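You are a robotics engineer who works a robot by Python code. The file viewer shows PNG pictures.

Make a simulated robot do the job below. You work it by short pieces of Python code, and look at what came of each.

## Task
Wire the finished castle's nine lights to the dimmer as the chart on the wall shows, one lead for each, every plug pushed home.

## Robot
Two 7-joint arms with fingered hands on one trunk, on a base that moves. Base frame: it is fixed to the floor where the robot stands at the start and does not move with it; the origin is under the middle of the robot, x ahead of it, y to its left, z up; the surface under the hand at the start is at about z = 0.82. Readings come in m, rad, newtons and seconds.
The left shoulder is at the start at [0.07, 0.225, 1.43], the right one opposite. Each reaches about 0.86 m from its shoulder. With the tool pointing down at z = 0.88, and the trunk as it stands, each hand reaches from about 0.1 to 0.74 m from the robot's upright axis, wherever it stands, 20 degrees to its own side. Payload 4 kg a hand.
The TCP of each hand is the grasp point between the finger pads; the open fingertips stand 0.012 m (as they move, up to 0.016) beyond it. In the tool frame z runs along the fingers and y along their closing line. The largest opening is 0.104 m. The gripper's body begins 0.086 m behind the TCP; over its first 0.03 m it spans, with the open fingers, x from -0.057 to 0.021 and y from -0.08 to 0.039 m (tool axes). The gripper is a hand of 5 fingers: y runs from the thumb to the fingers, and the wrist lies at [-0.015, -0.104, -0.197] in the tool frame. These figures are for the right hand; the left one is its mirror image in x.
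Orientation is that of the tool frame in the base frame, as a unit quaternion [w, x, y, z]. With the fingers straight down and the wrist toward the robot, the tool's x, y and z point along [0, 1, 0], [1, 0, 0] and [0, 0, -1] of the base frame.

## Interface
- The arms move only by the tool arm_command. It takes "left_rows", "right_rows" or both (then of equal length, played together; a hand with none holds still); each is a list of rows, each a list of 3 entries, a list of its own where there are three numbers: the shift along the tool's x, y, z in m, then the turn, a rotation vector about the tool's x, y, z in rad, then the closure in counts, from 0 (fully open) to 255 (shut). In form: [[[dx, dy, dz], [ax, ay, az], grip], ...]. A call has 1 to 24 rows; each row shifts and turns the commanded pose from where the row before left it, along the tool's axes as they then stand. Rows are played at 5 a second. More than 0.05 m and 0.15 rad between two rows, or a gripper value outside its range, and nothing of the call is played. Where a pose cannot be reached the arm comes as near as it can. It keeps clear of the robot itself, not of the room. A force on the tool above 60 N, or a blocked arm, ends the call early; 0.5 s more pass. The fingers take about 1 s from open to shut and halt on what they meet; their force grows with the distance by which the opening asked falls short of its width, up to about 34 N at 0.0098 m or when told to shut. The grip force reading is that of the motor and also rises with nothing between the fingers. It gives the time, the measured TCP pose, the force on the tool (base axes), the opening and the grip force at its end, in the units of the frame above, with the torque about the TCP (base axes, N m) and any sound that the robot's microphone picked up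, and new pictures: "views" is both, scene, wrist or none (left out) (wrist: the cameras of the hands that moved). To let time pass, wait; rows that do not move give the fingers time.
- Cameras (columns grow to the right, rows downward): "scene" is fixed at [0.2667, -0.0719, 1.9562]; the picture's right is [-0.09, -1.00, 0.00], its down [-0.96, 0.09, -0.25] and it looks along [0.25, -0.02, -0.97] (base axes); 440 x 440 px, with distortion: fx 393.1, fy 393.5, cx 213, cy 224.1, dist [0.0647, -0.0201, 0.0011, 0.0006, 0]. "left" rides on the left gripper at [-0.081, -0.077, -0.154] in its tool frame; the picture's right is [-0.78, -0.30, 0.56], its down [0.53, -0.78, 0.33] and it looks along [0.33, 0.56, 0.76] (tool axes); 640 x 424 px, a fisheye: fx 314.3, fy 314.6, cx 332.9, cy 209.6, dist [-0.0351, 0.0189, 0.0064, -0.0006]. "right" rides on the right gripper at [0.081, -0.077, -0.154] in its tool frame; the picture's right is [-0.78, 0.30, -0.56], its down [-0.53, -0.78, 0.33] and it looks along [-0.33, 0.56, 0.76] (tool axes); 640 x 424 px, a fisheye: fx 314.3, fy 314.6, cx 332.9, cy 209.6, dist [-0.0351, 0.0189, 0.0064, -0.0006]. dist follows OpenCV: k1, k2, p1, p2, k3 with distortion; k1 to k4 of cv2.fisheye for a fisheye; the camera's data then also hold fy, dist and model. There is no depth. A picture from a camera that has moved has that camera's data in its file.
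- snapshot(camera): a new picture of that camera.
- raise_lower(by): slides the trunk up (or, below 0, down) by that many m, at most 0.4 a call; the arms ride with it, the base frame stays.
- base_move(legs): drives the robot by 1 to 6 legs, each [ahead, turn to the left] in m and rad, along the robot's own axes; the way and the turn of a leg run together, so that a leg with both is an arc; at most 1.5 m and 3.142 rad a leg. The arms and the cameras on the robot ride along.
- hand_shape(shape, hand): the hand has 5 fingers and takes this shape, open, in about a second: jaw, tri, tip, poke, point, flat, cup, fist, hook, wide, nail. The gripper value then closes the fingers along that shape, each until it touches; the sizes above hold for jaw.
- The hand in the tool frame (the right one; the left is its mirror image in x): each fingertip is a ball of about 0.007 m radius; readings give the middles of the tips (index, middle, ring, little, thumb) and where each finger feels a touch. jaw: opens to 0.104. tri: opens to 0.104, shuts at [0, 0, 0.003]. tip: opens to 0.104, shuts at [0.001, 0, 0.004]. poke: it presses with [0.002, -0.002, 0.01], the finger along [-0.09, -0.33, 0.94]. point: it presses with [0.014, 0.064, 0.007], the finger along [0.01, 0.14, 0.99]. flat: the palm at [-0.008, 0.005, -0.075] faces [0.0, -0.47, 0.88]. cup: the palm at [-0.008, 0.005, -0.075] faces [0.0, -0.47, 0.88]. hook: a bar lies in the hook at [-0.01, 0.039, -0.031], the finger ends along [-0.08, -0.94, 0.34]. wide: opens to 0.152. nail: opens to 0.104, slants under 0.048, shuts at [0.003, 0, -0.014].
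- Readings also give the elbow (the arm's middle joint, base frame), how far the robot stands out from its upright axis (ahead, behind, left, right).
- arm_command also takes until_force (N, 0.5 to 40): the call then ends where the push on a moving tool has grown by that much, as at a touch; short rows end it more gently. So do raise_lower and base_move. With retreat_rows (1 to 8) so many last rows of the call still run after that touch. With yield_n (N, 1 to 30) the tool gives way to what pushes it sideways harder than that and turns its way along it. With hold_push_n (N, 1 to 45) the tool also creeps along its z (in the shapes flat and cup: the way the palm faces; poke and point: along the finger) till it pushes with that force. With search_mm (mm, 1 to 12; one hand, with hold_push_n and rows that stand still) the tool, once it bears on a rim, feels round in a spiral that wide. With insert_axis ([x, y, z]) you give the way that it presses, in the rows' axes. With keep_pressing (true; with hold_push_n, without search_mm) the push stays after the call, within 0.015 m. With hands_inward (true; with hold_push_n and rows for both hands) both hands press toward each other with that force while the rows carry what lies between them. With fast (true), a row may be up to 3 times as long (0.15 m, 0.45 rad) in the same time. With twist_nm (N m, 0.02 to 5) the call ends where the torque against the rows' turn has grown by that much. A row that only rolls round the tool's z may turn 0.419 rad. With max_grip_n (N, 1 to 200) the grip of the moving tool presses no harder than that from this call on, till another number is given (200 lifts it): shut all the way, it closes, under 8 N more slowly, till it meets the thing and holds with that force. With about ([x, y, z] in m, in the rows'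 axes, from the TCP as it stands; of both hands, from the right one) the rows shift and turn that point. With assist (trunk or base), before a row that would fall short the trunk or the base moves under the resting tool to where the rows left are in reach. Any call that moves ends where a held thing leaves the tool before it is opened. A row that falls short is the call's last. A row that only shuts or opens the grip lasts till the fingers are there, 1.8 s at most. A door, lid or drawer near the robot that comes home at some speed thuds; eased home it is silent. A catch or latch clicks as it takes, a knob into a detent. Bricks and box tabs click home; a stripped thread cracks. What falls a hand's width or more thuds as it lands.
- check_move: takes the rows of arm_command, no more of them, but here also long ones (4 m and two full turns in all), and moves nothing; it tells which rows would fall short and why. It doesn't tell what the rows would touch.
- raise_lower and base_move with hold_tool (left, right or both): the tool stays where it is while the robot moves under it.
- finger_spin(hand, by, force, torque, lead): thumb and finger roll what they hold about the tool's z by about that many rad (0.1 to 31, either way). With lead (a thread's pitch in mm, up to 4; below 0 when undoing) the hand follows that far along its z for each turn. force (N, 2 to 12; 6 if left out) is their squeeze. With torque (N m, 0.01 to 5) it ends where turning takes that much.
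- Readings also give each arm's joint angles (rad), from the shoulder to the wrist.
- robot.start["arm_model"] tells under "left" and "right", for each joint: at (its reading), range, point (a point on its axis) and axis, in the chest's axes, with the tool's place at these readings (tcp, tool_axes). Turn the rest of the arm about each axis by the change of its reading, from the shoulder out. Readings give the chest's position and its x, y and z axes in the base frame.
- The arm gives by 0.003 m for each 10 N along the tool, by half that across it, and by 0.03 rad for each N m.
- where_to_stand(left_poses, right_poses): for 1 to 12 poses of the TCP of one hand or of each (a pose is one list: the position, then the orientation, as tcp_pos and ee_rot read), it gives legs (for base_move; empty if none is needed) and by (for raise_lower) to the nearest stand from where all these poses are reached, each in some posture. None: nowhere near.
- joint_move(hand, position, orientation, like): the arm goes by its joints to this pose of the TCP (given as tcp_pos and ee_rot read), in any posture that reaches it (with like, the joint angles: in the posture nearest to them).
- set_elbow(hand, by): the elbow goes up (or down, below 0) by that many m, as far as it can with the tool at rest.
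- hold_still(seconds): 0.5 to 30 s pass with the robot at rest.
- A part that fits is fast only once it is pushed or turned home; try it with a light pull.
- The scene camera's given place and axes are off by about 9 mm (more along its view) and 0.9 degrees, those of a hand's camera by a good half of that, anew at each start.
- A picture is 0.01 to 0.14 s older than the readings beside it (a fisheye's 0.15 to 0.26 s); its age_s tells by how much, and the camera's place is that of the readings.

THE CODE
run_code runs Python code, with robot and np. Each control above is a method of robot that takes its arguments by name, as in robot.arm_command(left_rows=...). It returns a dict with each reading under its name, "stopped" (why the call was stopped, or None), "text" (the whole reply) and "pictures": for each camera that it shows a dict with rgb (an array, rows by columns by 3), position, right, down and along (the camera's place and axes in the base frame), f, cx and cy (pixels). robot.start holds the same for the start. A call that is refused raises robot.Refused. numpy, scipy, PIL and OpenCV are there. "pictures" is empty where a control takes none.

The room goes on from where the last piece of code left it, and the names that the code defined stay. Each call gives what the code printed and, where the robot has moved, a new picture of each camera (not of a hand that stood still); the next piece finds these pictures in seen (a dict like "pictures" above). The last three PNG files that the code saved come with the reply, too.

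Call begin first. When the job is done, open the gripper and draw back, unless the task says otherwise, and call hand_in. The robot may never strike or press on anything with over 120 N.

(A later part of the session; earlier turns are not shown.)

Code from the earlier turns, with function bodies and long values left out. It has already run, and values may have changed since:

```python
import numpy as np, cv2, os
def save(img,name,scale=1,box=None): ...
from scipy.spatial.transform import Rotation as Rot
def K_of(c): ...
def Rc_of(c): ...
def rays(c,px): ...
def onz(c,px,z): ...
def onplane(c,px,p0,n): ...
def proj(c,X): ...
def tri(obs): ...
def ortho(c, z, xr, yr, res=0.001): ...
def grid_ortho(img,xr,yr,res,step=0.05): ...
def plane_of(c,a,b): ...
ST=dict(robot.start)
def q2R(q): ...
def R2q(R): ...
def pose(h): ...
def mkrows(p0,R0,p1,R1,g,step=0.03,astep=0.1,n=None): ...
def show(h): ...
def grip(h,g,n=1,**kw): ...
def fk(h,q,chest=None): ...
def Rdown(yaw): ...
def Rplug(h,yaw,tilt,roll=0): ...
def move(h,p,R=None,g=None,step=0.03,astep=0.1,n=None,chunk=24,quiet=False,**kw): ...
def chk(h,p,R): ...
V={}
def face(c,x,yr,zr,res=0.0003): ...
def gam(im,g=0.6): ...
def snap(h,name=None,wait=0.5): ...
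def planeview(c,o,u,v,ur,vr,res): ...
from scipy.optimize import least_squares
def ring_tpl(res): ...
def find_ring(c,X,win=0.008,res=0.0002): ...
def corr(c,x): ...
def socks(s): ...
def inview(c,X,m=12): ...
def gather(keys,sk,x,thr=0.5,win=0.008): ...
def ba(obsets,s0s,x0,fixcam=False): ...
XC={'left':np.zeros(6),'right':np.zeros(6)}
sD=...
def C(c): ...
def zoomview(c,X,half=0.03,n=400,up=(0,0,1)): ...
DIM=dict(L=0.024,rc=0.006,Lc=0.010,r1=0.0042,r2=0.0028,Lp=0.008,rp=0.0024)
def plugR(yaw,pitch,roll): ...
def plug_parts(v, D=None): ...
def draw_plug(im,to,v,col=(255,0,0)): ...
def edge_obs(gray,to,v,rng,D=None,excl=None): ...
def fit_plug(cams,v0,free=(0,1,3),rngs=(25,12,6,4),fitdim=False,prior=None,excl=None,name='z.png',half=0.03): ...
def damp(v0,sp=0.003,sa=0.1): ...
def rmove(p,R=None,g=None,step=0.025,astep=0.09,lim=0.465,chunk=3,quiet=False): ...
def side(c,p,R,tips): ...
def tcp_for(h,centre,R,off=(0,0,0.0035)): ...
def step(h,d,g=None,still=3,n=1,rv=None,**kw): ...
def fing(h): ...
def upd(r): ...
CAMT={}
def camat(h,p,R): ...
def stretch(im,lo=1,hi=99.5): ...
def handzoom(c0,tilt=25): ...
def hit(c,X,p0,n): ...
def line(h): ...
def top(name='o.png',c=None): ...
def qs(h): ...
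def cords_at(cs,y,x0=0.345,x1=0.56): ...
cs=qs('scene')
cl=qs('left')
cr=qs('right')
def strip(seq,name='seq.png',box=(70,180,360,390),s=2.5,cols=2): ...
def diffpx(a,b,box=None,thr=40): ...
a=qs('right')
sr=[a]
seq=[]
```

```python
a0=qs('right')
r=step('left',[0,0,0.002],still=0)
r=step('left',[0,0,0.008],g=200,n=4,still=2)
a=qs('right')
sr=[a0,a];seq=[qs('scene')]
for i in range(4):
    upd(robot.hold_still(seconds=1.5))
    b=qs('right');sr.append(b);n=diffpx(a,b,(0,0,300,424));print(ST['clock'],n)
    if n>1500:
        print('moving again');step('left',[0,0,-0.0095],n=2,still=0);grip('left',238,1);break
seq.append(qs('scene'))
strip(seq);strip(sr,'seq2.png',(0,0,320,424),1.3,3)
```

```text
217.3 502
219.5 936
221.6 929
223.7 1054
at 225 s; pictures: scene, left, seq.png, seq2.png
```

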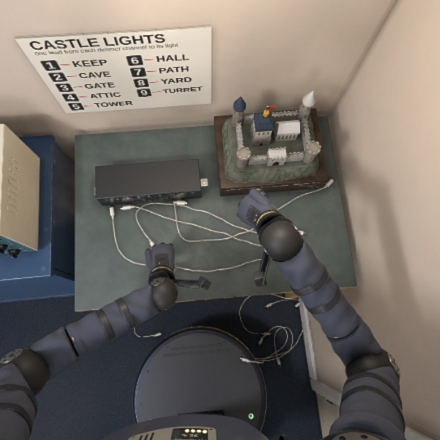

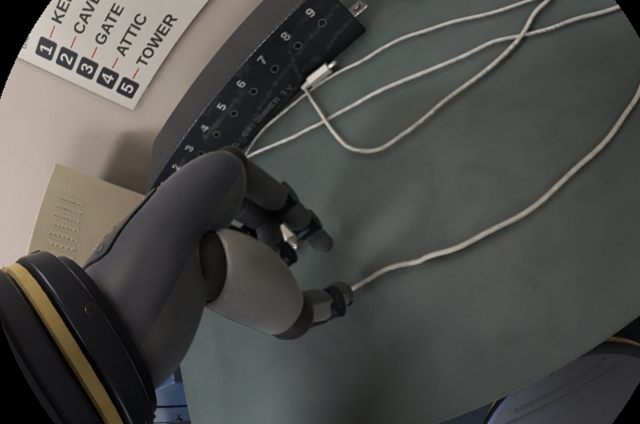

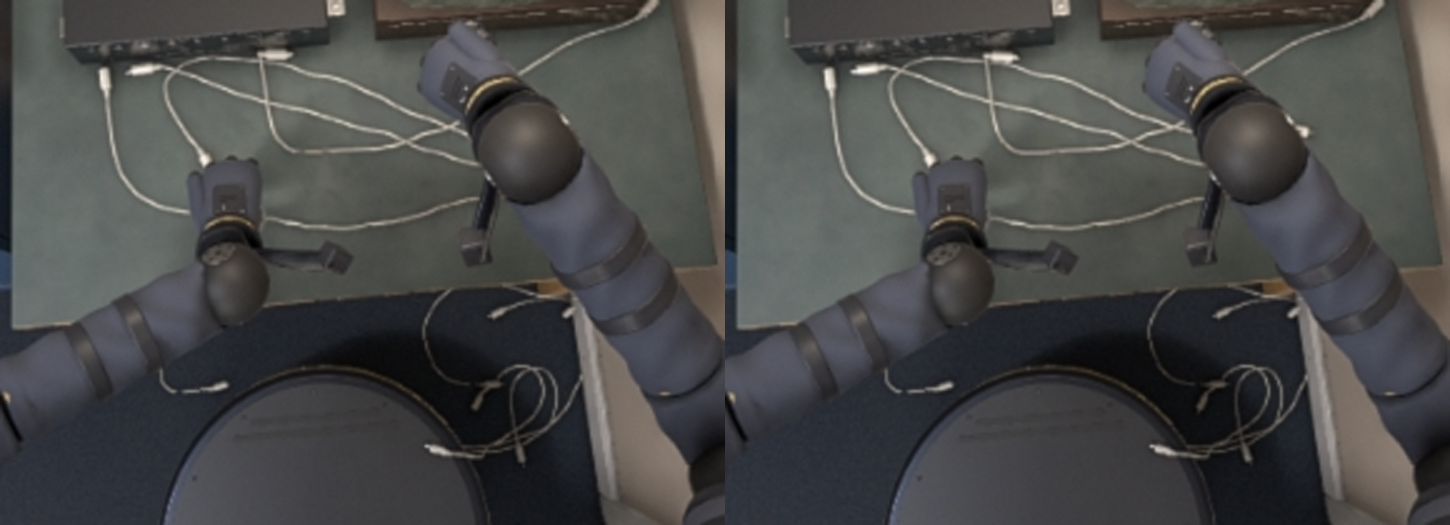

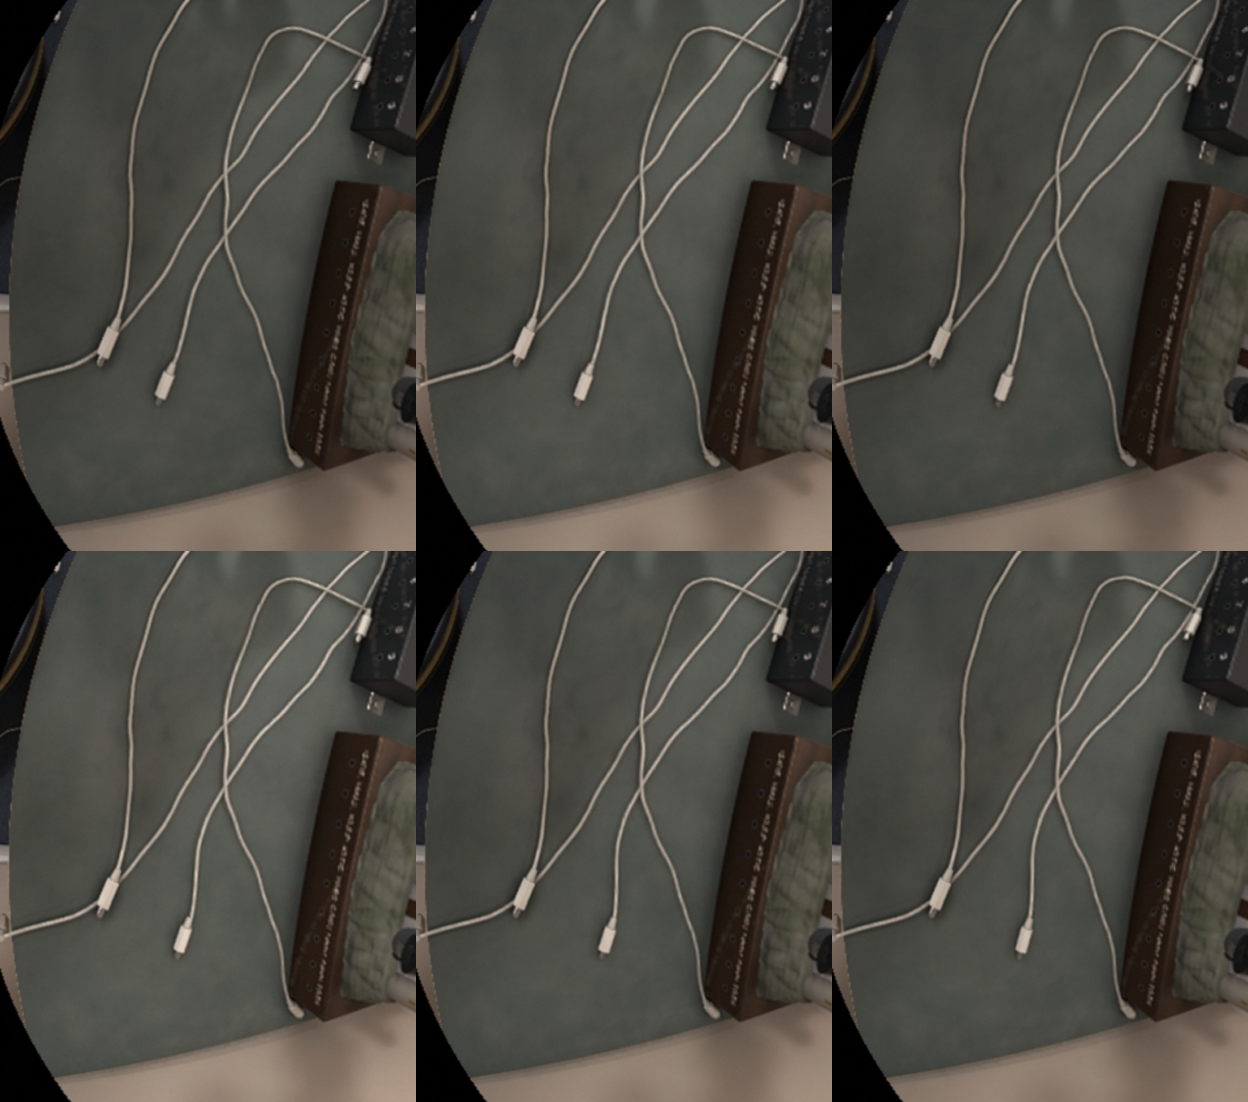

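```python
move('left',[0.46,0.06,0.90],step=0.03)
move('left',[0.56,0.18,0.92],Rplug('left',10,30),step=0.04,astep=0.13)
c=snap('left','D0');cs=qs('scene')
top(c=cs)
xr=(0.46,0.66);yr=(0.0,0.28)
save(grid_ortho(ortho(C(c),0.8255,xr,yr,0.0003),xr,yr,0.0003,0.02),'o2.png')
```

```text
left t=228.2 p [0.4614 0.0608 0.8984] F [0.1 0.3 0.1] w 0.0212 gf 0.0 elb [0.2183 0.3277 1.1574] out [0.561, 0.27, 0.402, 0.441] stop None
left t=231.3 p [0.5609 0.1784 0.92  ] F [0.3 0.4 0. ] w 0.0212 gf 0.1 elb [0.2983 0.433  1.3111] out [0.593, 0.27, 0.508, 0.441] stop None
at 233 s; pictures: scene, left, o.png, o2.png
```

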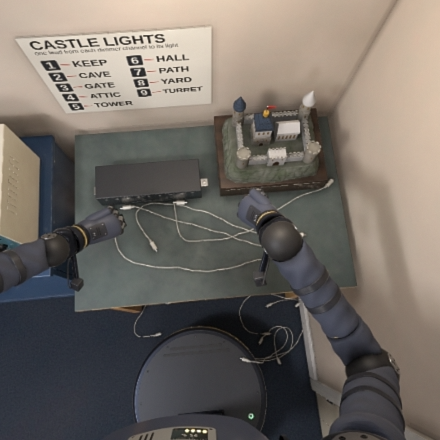

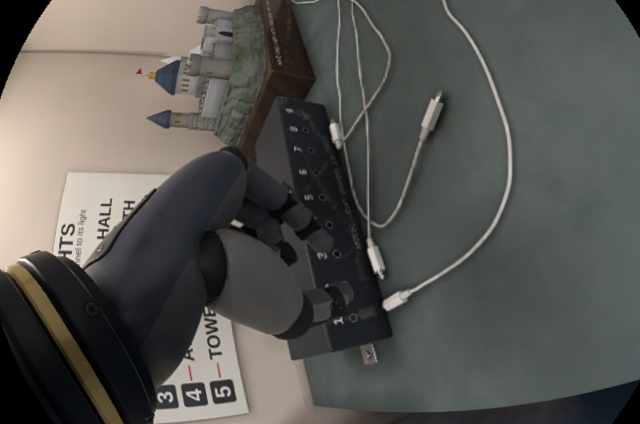

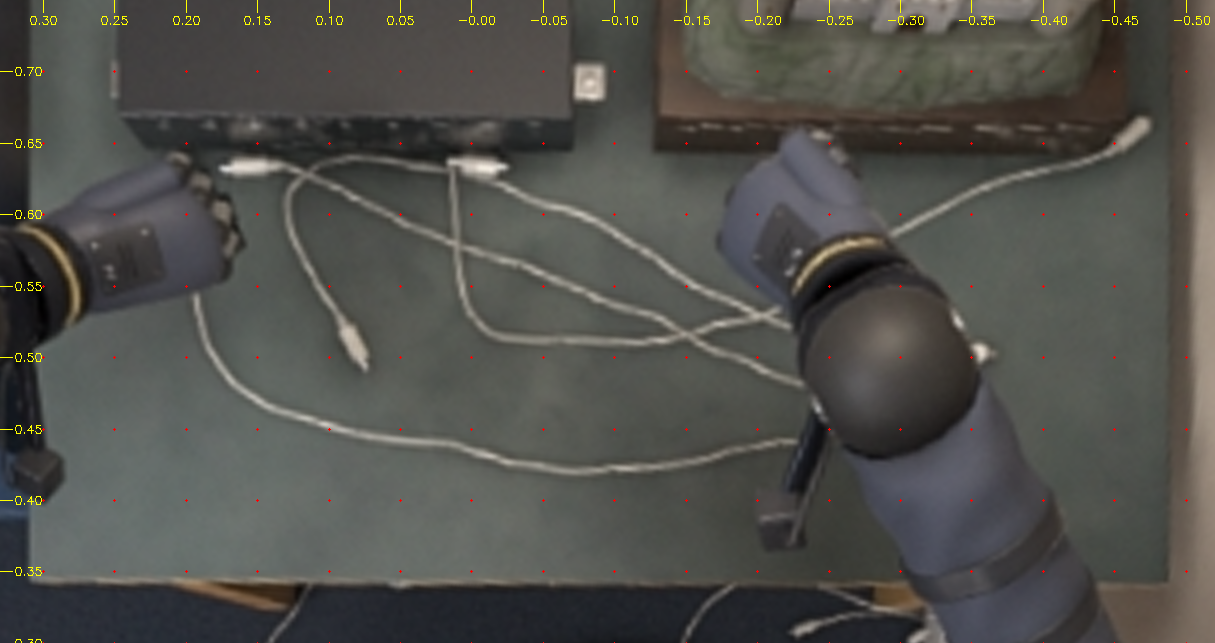

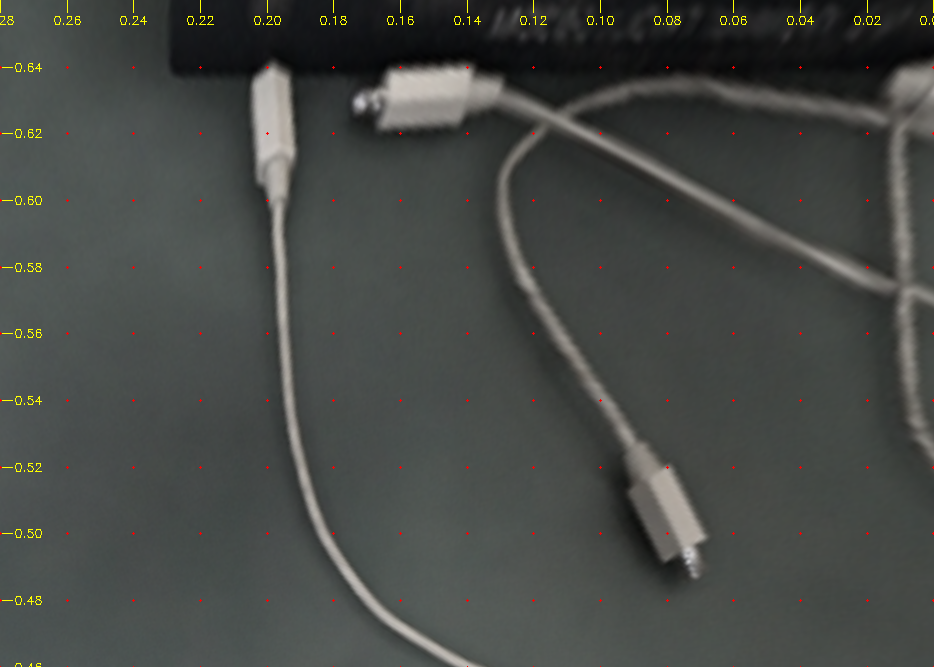

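```python
DIM['L']=0.023;DIM['Lc']=0.0105
ZP=0.8255
vD=fit_plug([C('D0')],[0.621,0.199,ZP,0.03,0,0],rngs=(20,12,8,6),prior=damp([0.621,0.199,ZP,0.03,0,0],0.01,0.3),name=None)
i0=fit_plug.ims[0]
TILT=45
def grasp_pose(h,v,back=0.002,tilt=None,z=None,roll=0):
    R=Rplug(h,np.degrees(v[3]),TILT if tilt is None else tilt,roll)
    cen=np.array(v[:3])-back*np.array([np.cos(v[3]),np.sin(v[3]),0])
    if z is not None: cen[2]=z
    return tcp_for(h,cen,R),R
p,R=grasp_pose('left',vD,0.003,z=0.85)
move('left',p+[-0.015,0,0.025],R,g=203)
move('left',p,R,step=0.012)
c=snap('left','D1')
vD=fit_plug([C('D1')],vD,rngs=(20,12,8,6),prior=damp(vD,0.01,0.3),name=None)
save(np.hstack([i0,fit_plug.ims[0]]),'z.png')
```

```text
plug [0.6231 0.1981 0.8255] [3.5 0.  0. ] n [37] med 0.57
left t=236.7 p [0.6027 0.1976 0.8774] F [0.3 0.8 0. ] w 0.0212 gf 0.2 elb [0.2599 0.4086 1.2262] out [0.618, 0.27, 0.472, 0.441] stop None
left t=238.0 p [0.6175 0.1979 0.8515] F [-0.4 -0.5 -0.8] w 0.0212 gf 0.1 elb [0.2686 0.378  1.2105] out [0.633, 0.27, 0.441, 0.441] stop None
plug [0.626  0.198  0.8255] [5.8 0.  0. ] n [36] med 0.59
at 239 s; pictures: scene, left, z.png
```

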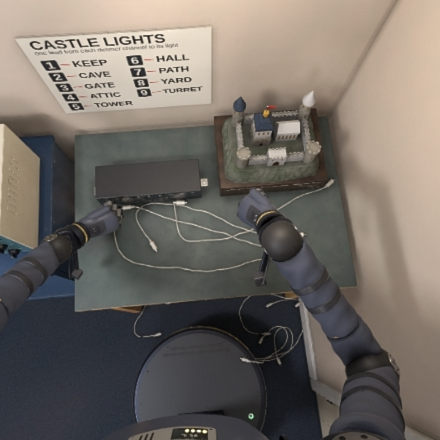

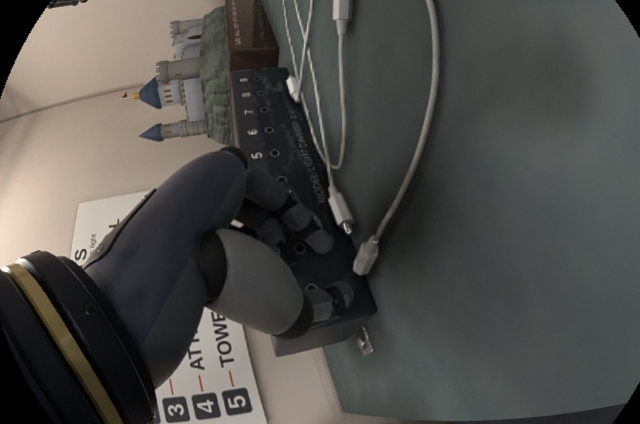

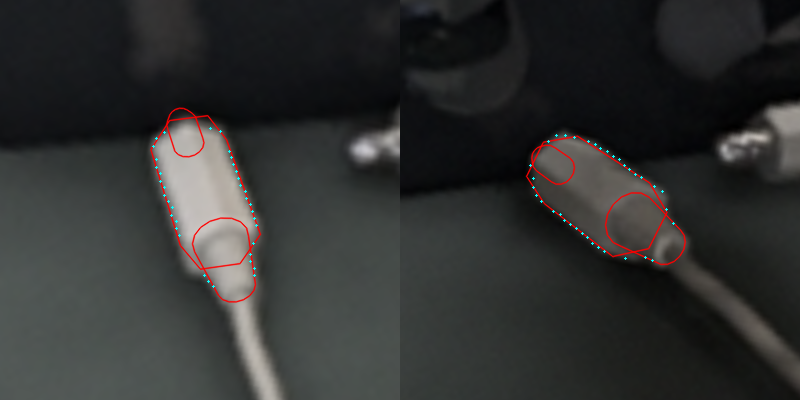

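```python
vD=np.array([0.6205,0.199,0.8265,np.radians(3),0,0])
p,R=grasp_pose('left',vD,0.003,z=0.823)
r=move('left',p,R,step=0.0025,until_force=2.5)
r=step('left',[0,0,-0.001],still=3);line('left');fing('left')
pp,RR=pose('left');print((pp+np.array(ST['left_fingertips'])@RR.T)[[0,4]])
c=snap('left','D2',wait=0);z0=handzoom(c,45)[0]
r=grip('left',255,3,max_grip_n=15);line('left');fing('left')
r=step('left',[-0.004,0,0.006],n=3,still=3);line('left');fing('left')
c=snap('left','D3',wait=0);z1=handzoom(c,45)[0]
save(np.hstack([z0,z1]),'z.png')
```

```text
left t=244.6 p [0.6143 0.199  0.8312] F [-0.5  0.3  1. ] w 0.0213 gf 0.1 elb [0.2676 0.3551 1.2023] out [0.631, 0.27, 0.418, 0.441] stop stopped in row 11 (left hand): the force on the tool changed by as much as was asked; the commanded pose now lies on the row's line, as far along as the tool got
  p [0.6143 0.1987 0.831 ] F [-0.35, 0.05, 3.04] T [-0.01, -0.02, 0.02] w 0.0237 gf 4.6 
  w 0.0237 gf 4.6 idx [-0.0003, 0.0167, 0.0041] th [0.0002, -0.019, 0.0025] touch [[-0.0029, 0.0193, 0.0115], None, None, None, [-0.0032, -0.0221, 0.012]] F [-0.35, 0.05, 3.04]
[[0.6179 0.1822 0.8279]
 [0.6152 0.2178 0.8294]]
  p [0.6139 0.1973 0.8307] F [0.08, -0.19, 3.18] T [-0.03, -0.02, -0.01] w 0.0143 gf 15.1 
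  w 0.0143 gf 15.1 idx [-0.0012, 0.0091, 0.0023] th [-0.0002, -0.0107, 0.0025] touch [[-0.0015, 0.0076, 0.0048], None, None, None, [-0.0011, -0.0053, 0.0017]] F [0.08, -0.19, 3.18]
  p [0.6115 0.1995 0.8359] F [0.1, 0.29, 0.03] T [0.03, 0.0, -0.03] w 0.0115 gf 6.8 
  w 0.0115 gf 6.8 idx [-0.0012, 0.0091, 0.0023] th [0.0001, -0.0118, 0.0019] touch [[-0.0012, 0.0049, 0.0042], None, None, None, [-0.0019, -0.0058, 0.0028]] F [0.1, 0.29, 0.03]
at 250 s; pictures: scene, left, z.png
```

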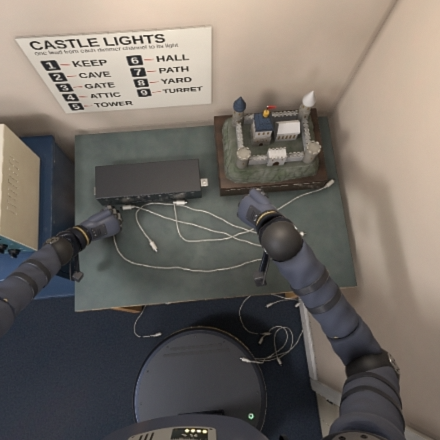

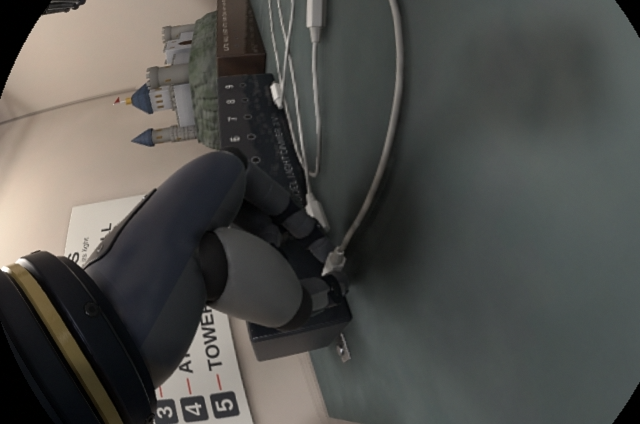

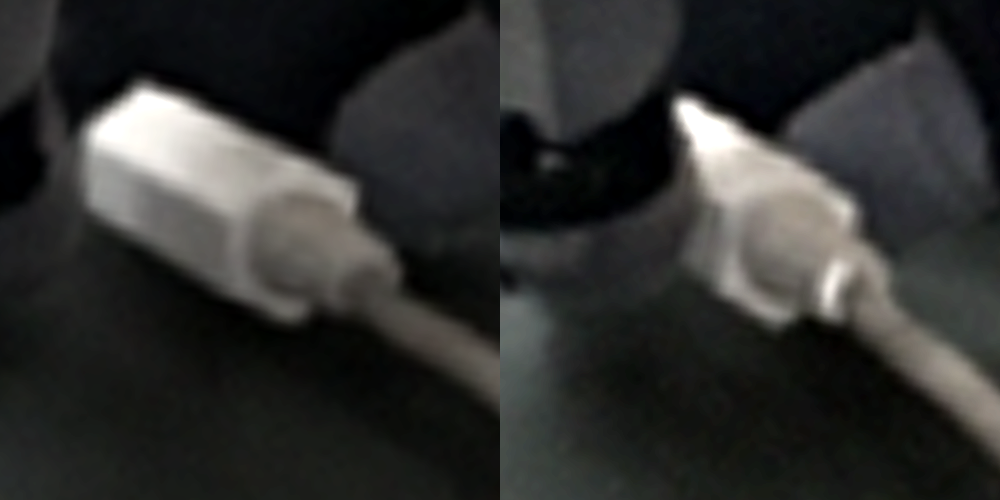

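```python
zs=[]
for i in range(3):
    r=step('left',[-0.004,0,0.002],still=12);line('left');fing('left')
    c=snap('left','D4',wait=0);zs.append(handzoom(c,45)[0])
save(np.hstack(zs),'z.png')
```

```text
p [0.6062 0.1984 0.8368] F [-0.07, 0.08, -0.13] T [-0.03, -0.03, 0.01] w 0.0116 gf 7.1 
  w 0.0116 gf 7.1 idx [-0.0012, 0.0091, 0.0023] th [0.0001, -0.0118, 0.0019] touch [[-0.0008, 0.0047, 0.0037], None, None, None, [-0.0017, -0.0063, 0.0035]] F [-0.07, 0.08, -0.13]
  p [0.6042 0.1996 0.8393] F [-0.08, -0.13, -0.02] T [0.0, 0.01, 0.02] w 0.0116 gf 6.5 
  w 0.0116 gf 6.5 idx [-0.0012, 0.0091, 0.0023] th [0.0001, -0.0118, 0.0019] touch [[-0.0011, 0.0045, 0.0043], None, None, None, [-0.0013, -0.0064, 0.0032]] F [-0.08, -0.13, -0.02]
  p [0.5996 0.1989 0.8407] F [0.23, 0.09, 0.04] T [0.03, 0.02, -0.01] w 0.0116 gf 6.6 
  w 0.0116 gf 6.6 idx [-0.0012, 0.0091, 0.0023] th [0.0001, -0.0118, 0.0019] touch [[-0.001, 0.0054, 0.0036], None, None, None, [-0.0002, -0.0058, 0.0025]] F [0.23, 0.09, 0.04]
at 263 s; pictures: scene, left, z.png
```

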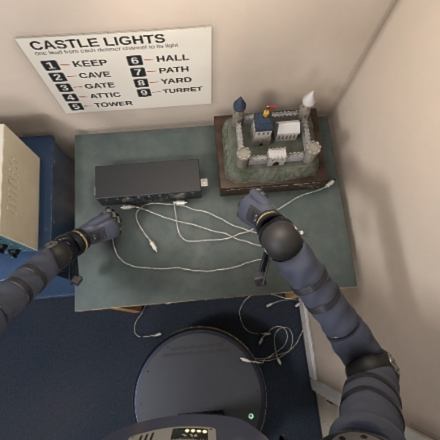

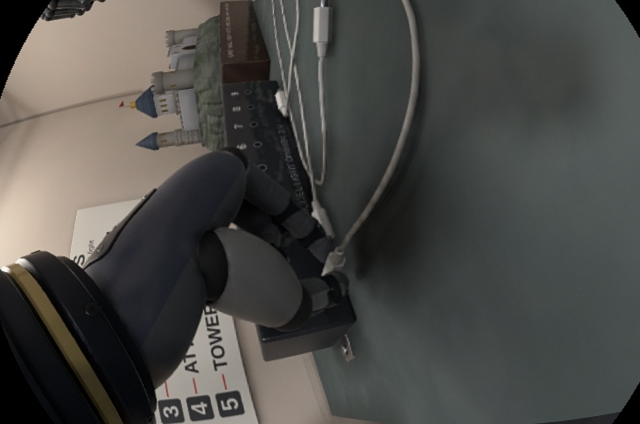

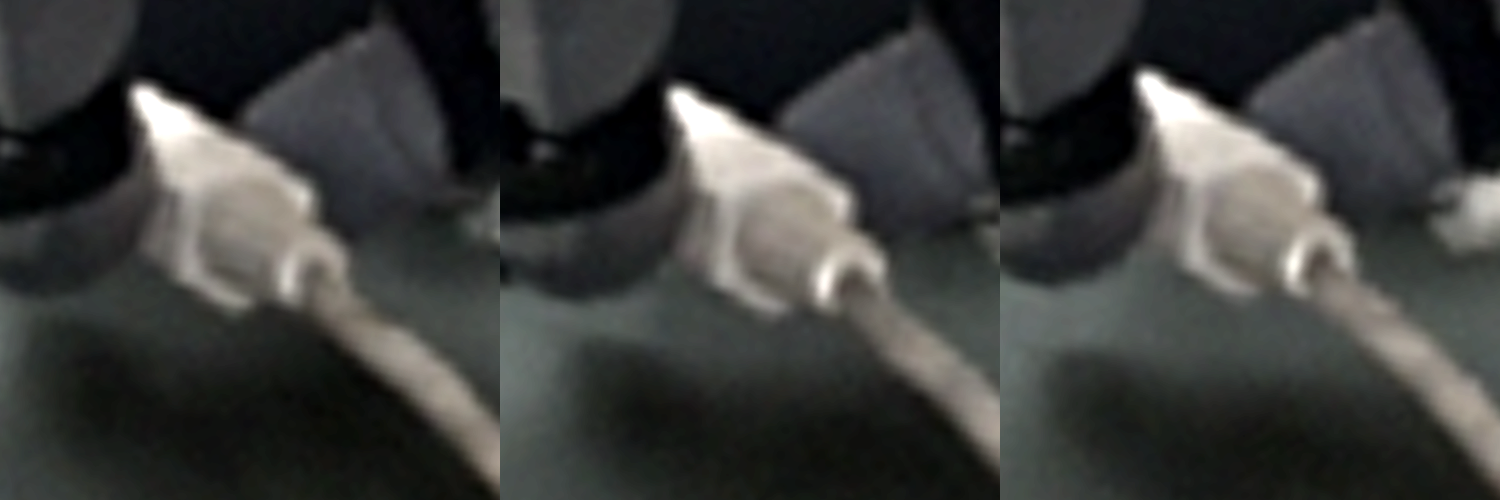

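```python
def camtool(h,keys):
    ps=[V[k]['Rt'].T@(V[k]['position']-V[k]['tcp']) for k in keys]
    Rs=Rot.from_matrix([V[k]['Rt'].T@Rc_of(V[k]) for k in keys]).mean().as_matrix()
    print(np.mean(ps,0),np.std(ps,0));return np.mean(ps,0),Rs
CAMT['left']=camtool('left',['H1','L1','L2','L3','L4','L5','L7','L8','L9','L10','A0','A1','A2','A3','A4','A5','D0','D1'])
def gripcam(c0,tilt=None):
    """the camera in the grip frame: origin TCP, x along the plug, z up"""
    h=c0['hand'];c=camat(h,np.zeros(3),Rplug(h,0,TILT if tilt is None else tilt));c['rgb']=c0['rgb']
    return corr(c,XC[h])
def hz(c0,tilt=None,n=600):
    c=gripcam(c0,tilt)
    im,to,back=zoomview(c,[-0.004,0,-0.003],0.018,n)
    return stretch(im),to,back,c
def ticks(im,st=50):
    im=im.copy()
    for a in range(0,im.shape[0],st):
        for b in range(0,im.shape[1],st): cv2.circle(im,(b,a),1,(255,255,0),-1)
    for b in range(100,im.shape[1],100): cv2.putText(im,str(b),(b-14,12),0,0.4,(255,255,0),1)
    for a in range(100,im.shape[0],100): cv2.putText(im,str(a),(0,a+4),0,0.4,(255,255,0),1)
    return im
def draw_full(im,to,v):
    im=draw_plug(im.copy(),to,v);b,cn,pin,cab=plug_parts(v)
    for ring,col in ((b[6:],(0,255,0)),(cn[:16],(0,200,255)),(cn[16:],(0,200,255))):
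        cv2.polylines(im,[np.round(to(ring)*16).astype(np.int32)],True,col,1,cv2.LINE_AA,4)
    return im
out=[]
for k,roll in (('D2',0),('D4',0.5)):
    im,to,back,c=hz(V[k]);v=np.array([0.006,0.0005,-0.0045,0,0,roll])
    out.append(np.vstack([ticks(im),draw_full(im,to,v)]))
save(np.hstack(out),'z.png')
```

```text
[-0.0812 -0.0769 -0.1543] [0.0011 0.0008 0.0011]
at 263 s; pictures: z.png
```

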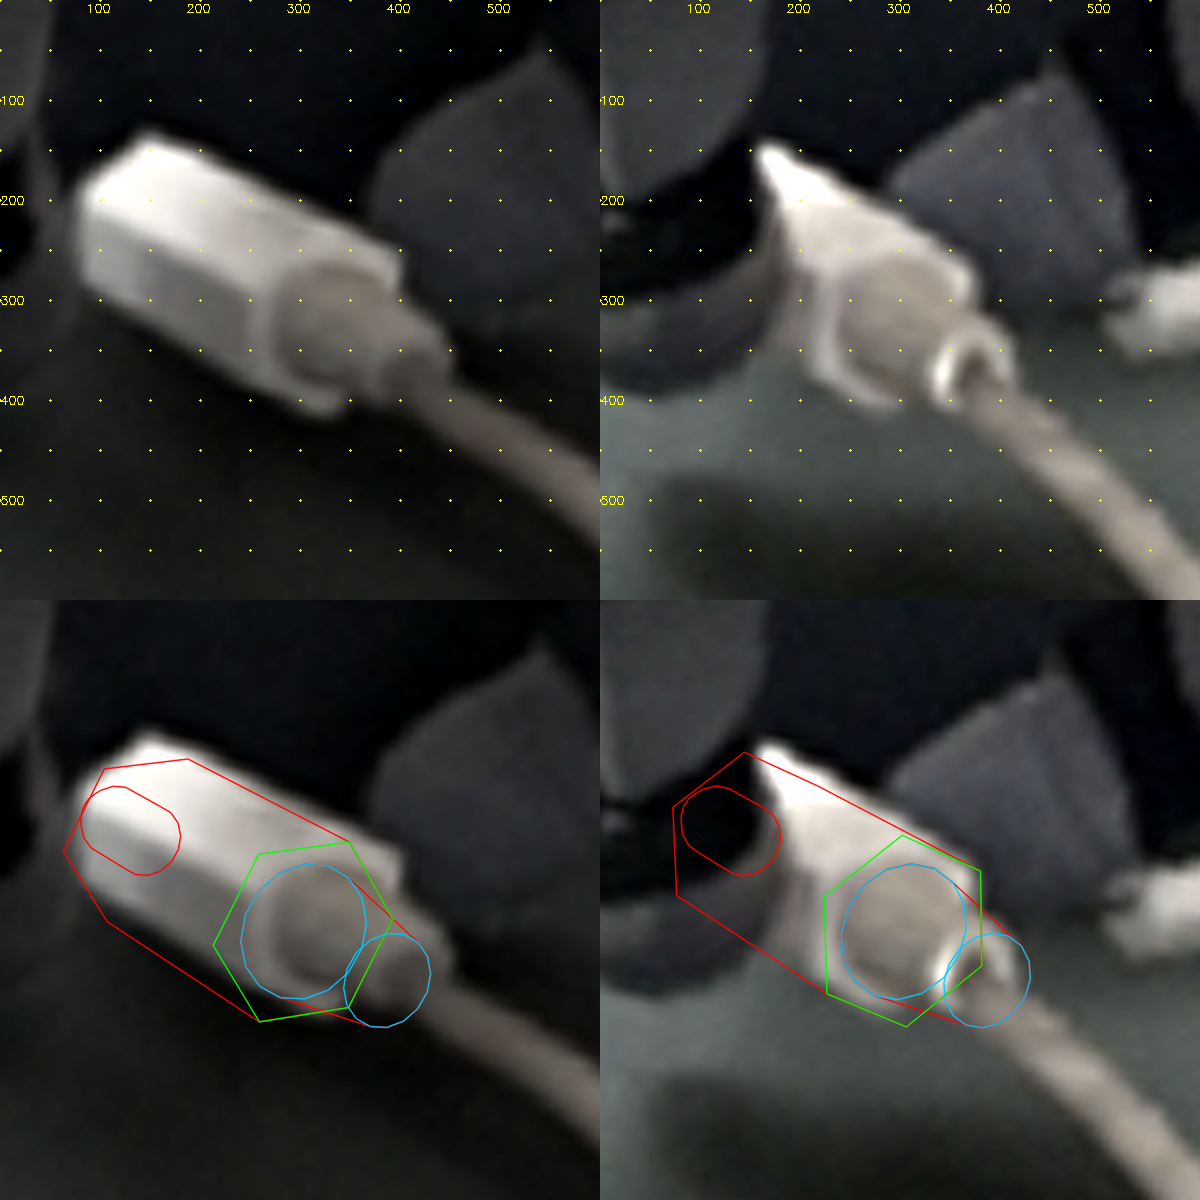

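```python
def locate(c0,sk,target,thr=0.6,verbose=True,near=5):
    """TCP position in the sockets' frame, from the rings that the hand camera sees"""
    h=c0['hand'];c=C(c0);ob=[]
    for i,X in enumerate(sk):
        if abs(i-target)>near or not inview(c,X): continue
        Y,px,sc=find_ring(c,X,0.005)
        if sc>thr: ob.append((i,px,sc,Y-X))
    R=Rc_of(c0)@CAMT[h][1].T;p=np.array(c0['position'])-R@CAMT[h][0]
    if not ob: print('no rings');return p,R
    def res(d):
        c2=dict(c);c2['position']=c['position']+d
        return np.r_[np.concatenate([(proj(c2,sk[i])[0]-px)/0.25 for i,px,sc,_ in ob]),d/0.0008]
    so=least_squares(res,np.zeros(3),loss='soft_l1',x_scale=0.001)
    if verbose: print('  rings',[(o[0]+1,round(o[2],2)) for o in ob],'shift',so.x*1000,'res',np.abs(so.fun[:-3]).max().round(1))
    return p+so.x,R
Ri=Rplug('left',0,45);SD=socks(sD)
pin=np.array([0.0258,0.0,-0.0042])
tp=SD[0]-pin
move('left',tp+[-0.012,0,0],Ri,step=0.01)
c=snap('left','D5');p,R=locate(c,SD,0);print(p-tp,c['tcp']-tp,np.degrees(Rot.from_matrix(R@Ri.T).as_rotvec()))
im,to,back,cg=hz(c);save(np.hstack([ticks(im),draw_full(im,to,[0.0063,0.0007,-0.0042,-0.03,0,0.5])]),'z.png');line('left')
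```

```text
left t=266.6 p [0.6011 0.2022 0.867 ] F [ 0.4 -1.1  0.1] w 0.0116 gf 7.1 elb [0.2624 0.403  1.2257] out [0.617, 0.27, 0.464, 0.441] stop None
  rings [(4, 0.78), (5, 0.67), (6, 0.69)] shift [ 0.3547  0.7249 -0.2586] res 0.7
[-0.0122 -0.001   0.0005] [-0.0125 -0.0016  0.0014] [-0.0521 -0.0881 -0.0078]
  p [0.6012 0.2023 0.8669] F [0.16, 0.08, -0.06] T [0.01, 0.01, 0.0] w 0.0116 gf 7.1
at 268 s; pictures: scene, left, z.png
```

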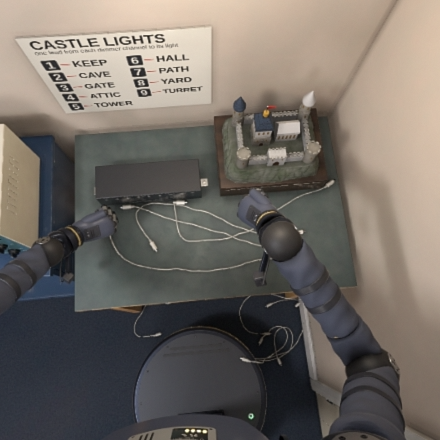

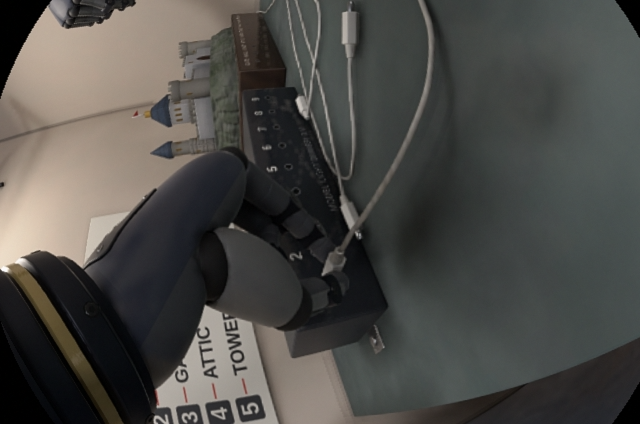

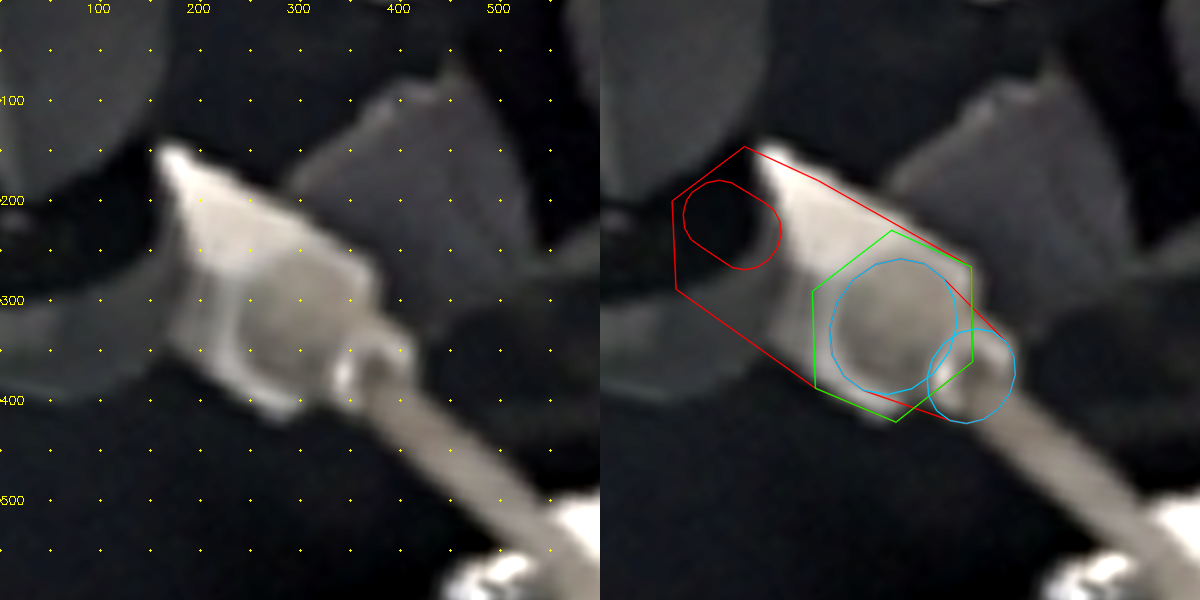

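```python
def advance(h,total,ds=0.0012,fmax=3,dirv=(1,0,0),still=3):
    dirv=np.array(dirv,float);w0=ST[h+'_grip_width']
    for i in range(int(np.ceil(total/ds))):
        r=step(h,dirv*ds,still=still);line(h)
        if r['stopped'] or ST[h+'_grip_width']<0.004: return 'lost'
        if -np.dot(r[h+'_mean force'],dirv)>fmax: return 'force'
    return 'end'
step('left',[0.009,0.001,-0.0005],n=3,still=2);line('left')
print(advance('left',0.013))
fing('left')
c=snap('left','D6',wait=0);p,R=locate(c,SD,0);print(p-tp)
im,to,back,cg=hz(c);save(np.hstack([ticks(im),draw_full(im,to,[0.0063,0.0007,-0.0042,-0.03,0,0.5])]),'z.png')
```

```text
p [0.6105 0.2047 0.8659] F [-0.25, 0.01, 0.04] T [-0.01, -0.01, 0.0] w 0.0116 gf 6.6 
  p [0.6104 0.205  0.867 ] F [-0.14, -0.58, 0.09] T [-0.03, 0.01, 0.02] w 0.0116 gf 6.8 
  p [0.6127 0.204  0.8664] F [-0.06, 0.09, -0.04] T [0.01, -0.02, -0.02] w 0.0116 gf 6.9 
  p [0.6138 0.2049 0.8664] F [0.17, 0.0, 0.33] T [0.02, 0.0, -0.03] w 0.0116 gf 6.0 
  p [0.6151 0.2043 0.8655] F [0.03, 0.15, 0.21] T [0.01, -0.01, 0.01] w 0.0116 gf 7.2 
  p [0.6157 0.2032 0.865 ] F [-0.65, -0.96, -0.46] T [0.02, 0.0, -0.02] w 0.0119 gf 7.0 
  p [0.6157 0.2042 0.8672] F [-1.7, -0.93, -0.07] T [0.0, 0.01, 0.0] w 0.01 gf 11.1 
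  p [0.617  0.2042 0.8671] F [-2.04, -0.32, -0.25] T [0.01, 0.0, 0.01] w 0.0091 gf 7.0 
  p [0.6182 0.2025 0.8666] F [-3.44, -0.99, 0.22] T [-0.04, 0.02, 0.0] w 0.0097 gf 15.2 
force
  w 0.0097 gf 15.2 idx [-0.0012, 0.0089, 0.003] th [-0.0008, -0.0104, 0.0026] touch [[-0.0009, 0.0047, 0.0035], None, None, None, [-0.0009, -0.0057, 0.0041]] F [-3.44, -0.99, 0.22]
  rings [(3, 0.77), (4, 0.77), (5, 0.72), (6, 0.72)] shift [-0.1535  0.2147 -0.81  ] res 0.7
[ 0.0049 -0.0003  0.0007]
at 282 s; pictures: scene, left, z.png
```

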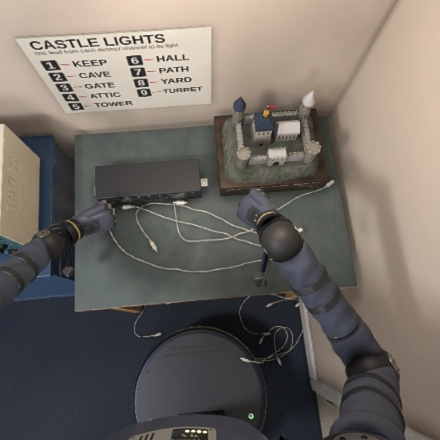

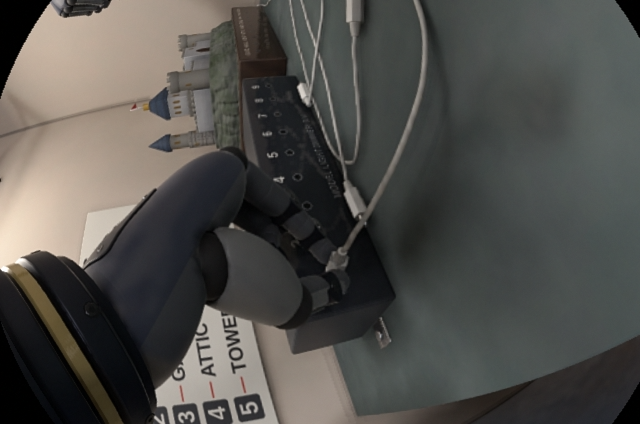

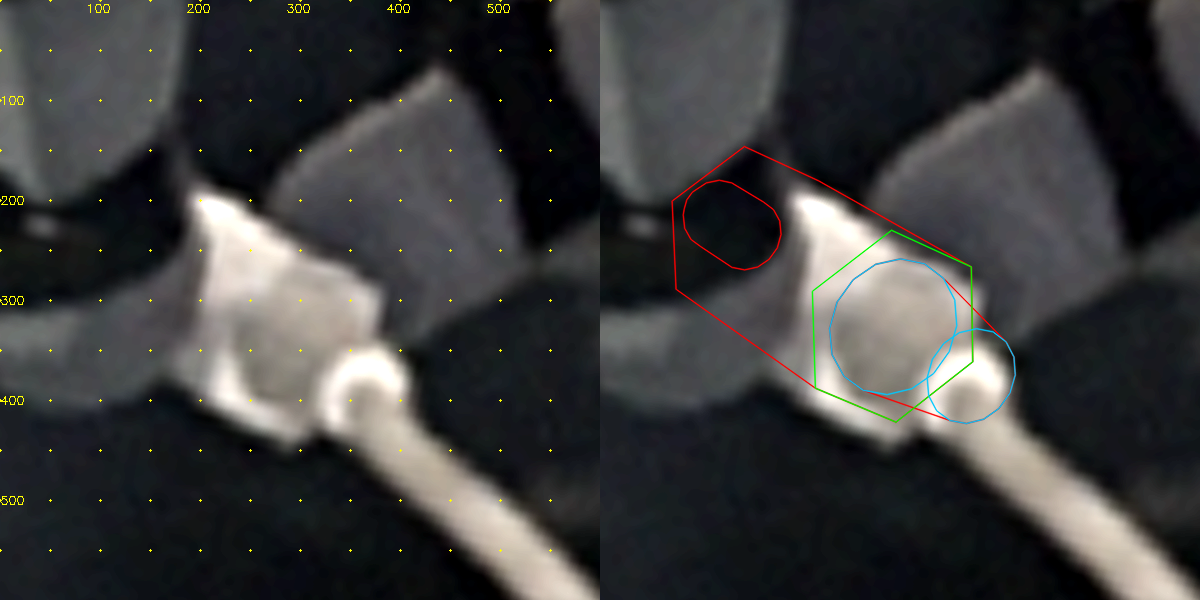

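```python
step('left',[0,-0.001,-0.0005],still=3);line('left')
print(advance('left',0.006,ds=0.001,fmax=8))
fing('left')
c=snap('left','D7',wait=0);p,R=locate(c,SD,0);print(p-tp)
im,to,back,cg=hz(c);save(np.hstack([ticks(im),draw_full(im,to,[0.0063,0.0007,-0.0042,-0.03,0,0.5])]),'z.png')
```

```text
p [0.6185 0.2039 0.8658] F [-2.25, -0.06, 0.08] T [-0.02, -0.01, 0.01] w 0.0108 gf 15.7 
  p [0.619  0.2037 0.8659] F [-3.6, -0.54, 0.21] T [-0.01, 0.0, 0.0] w 0.0109 gf 14.8 
  p [0.6193 0.2037 0.866 ] F [-4.22, -0.61, 0.64] T [0.0, -0.01, -0.02] w 0.0109 gf 14.9 
  p [0.6199 0.2037 0.865 ] F [-5.47, 0.19, 0.73] T [0.02, 0.01, 0.0] w 0.0111 gf 15.3 
  p [0.62  0.204 0.865] F [-5.4, 0.09, 0.76] T [0.02, 0.0, 0.01] w 0.0096 gf 15.5 
  p [0.6204 0.2032 0.8664] F [-7.12, -0.32, 1.07] T [-0.02, -0.03, -0.01] w 0.0097 gf 14.7 
  p [0.6214 0.2039 0.8643] F [-8.27, 0.12, 1.39] T [-0.01, 0.06, 0.01] w 0.0101 gf 14.9 
force
  w 0.0101 gf 14.9 idx [-0.0012, 0.0089, 0.003] th [-0.0009, -0.0102, 0.002] touch [[-0.0022, 0.0052, 0.0046], None, None, None, [-0.0034, -0.0062, 0.0031]] F [-8.27, 0.12, 1.39]
  rings [(3, 0.75), (4, 0.77), (5, 0.78), (6, 0.78)] shift [-0.6906 -0.475  -1.0502] res 0.7
[ 0.0079 -0.0016 -0.0007]
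at 293 s; pictures: scene, left, z.png
```

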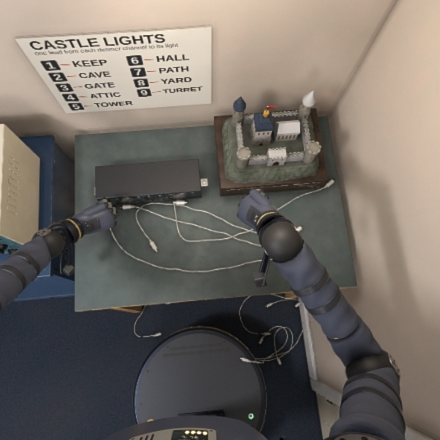

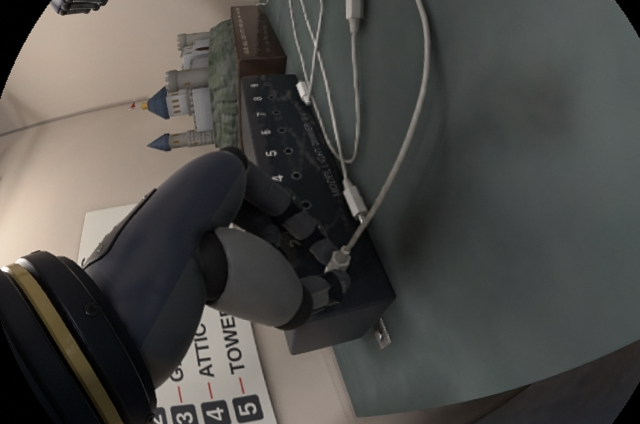

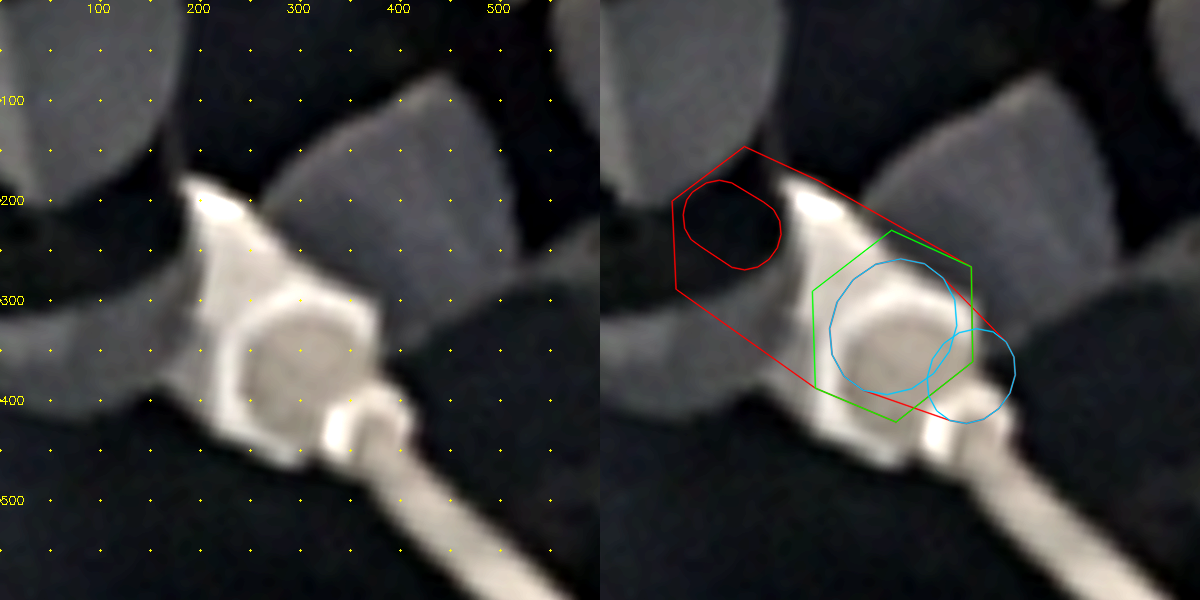

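```python
for i in range(7):
    r=step('left',[-0.001,0,0],still=3);line('left')
    if r['left_mean force'][0]>1.0: break
c=snap('left','D8',wait=0);p,R=locate(c,SD,0);print(p-tp)
im,to,back,cg=hz(c);save(np.hstack([ticks(im),draw_full(im,to,[0.0063,0.0007,-0.0042,-0.03,0,0.5])]),'z.png')
```

```text
p [0.6213 0.2041 0.8645] F [-6.85, 0.24, 0.96] T [-0.02, 0.02, -0.02] w 0.0102 gf 15.0 
  p [0.6211 0.2038 0.8646] F [-5.03, 0.32, 1.02] T [-0.01, -0.01, 0.01] w 0.0102 gf 15.1 
  p [0.6209 0.2039 0.8647] F [-3.56, 0.29, 0.33] T [-0.01, 0.02, -0.01] w 0.0102 gf 15.2 
  p [0.6207 0.2038 0.8653] F [-2.47, 0.32, 0.56] T [0.0, 0.01, -0.01] w 0.01 gf 14.7 
  p [0.6203 0.204  0.8655] F [-1.64, -0.37, 0.24] T [-0.01, -0.03, -0.02] w 0.0101 gf 6.4 
  p [0.6184 0.2035 0.8657] F [1.14, -0.55, 0.02] T [-0.01, -0.01, -0.06] w 0.0104 gf 6.7 
  rings [(3, 0.78), (4, 0.8), (5, 0.77), (6, 0.74)] shift [-0.7623 -0.7193 -0.3218] res 0.8
[ 0.0063 -0.0011  0.0002]
at 302 s; pictures: scene, z.png
```

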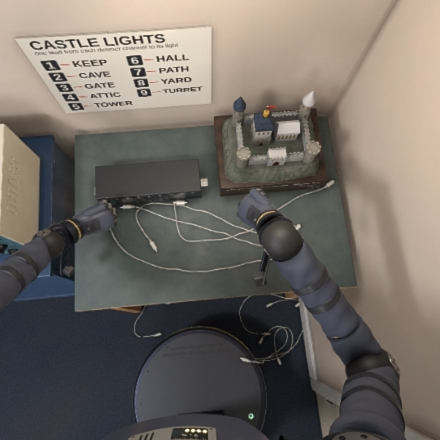

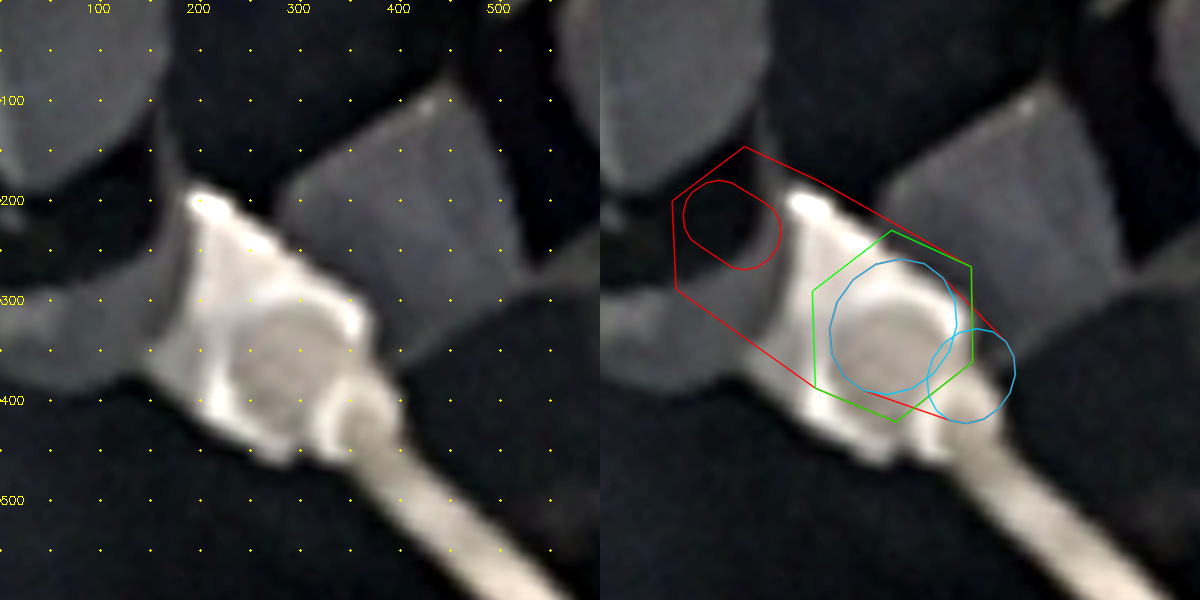

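```python
step('left',[0.0007,0,0],still=2);line('left')
grip('left',205,2);line('left')
p,R=pose('left')
move('left',p+[-0.01,0,0.03],step=0.01)
move('left',[0.60,0.26,0.93],Rplug('left',-25,30),step=0.03)
c=snap('left','D9')
im,to,back=zoomview(C(c),SD[0]+[-0.012,0,0],0.03,600);im=stretch(im)
save(np.hstack([im,draw_full(im,to,[SD[0][0]-0.0115,SD[0][1],SD[0][2],0,0,0.5])]),'z.png')
```

```text
p [0.6179 0.2032 0.8658] F [0.91, -1.36, 1.66] T [-0.04, 0.01, -0.01] w 0.0081 gf 6.6 
  p [0.6189 0.2036 0.8652] F [0.04, -0.33, 0.12] T [0.02, 0.0, 0.0] w 0.0211 gf 0.1 
left t=309.1 p [0.609  0.2039 0.8956] F [0.  0.6 0.4] w 0.0211 gf 0.1 elb [0.271  0.4126 1.2453] out [0.625, 0.27, 0.481, 0.44] stop None
left t=311.0 p [0.6006 0.259  0.93  ] F [ 0.2 -0.2  0.1] w 0.0211 gf 0.0 elb [0.3296 0.3929 1.3078] out [0.626, 0.27, 0.465, 0.441] stop None
at 312 s; pictures: scene, left, z.png
```

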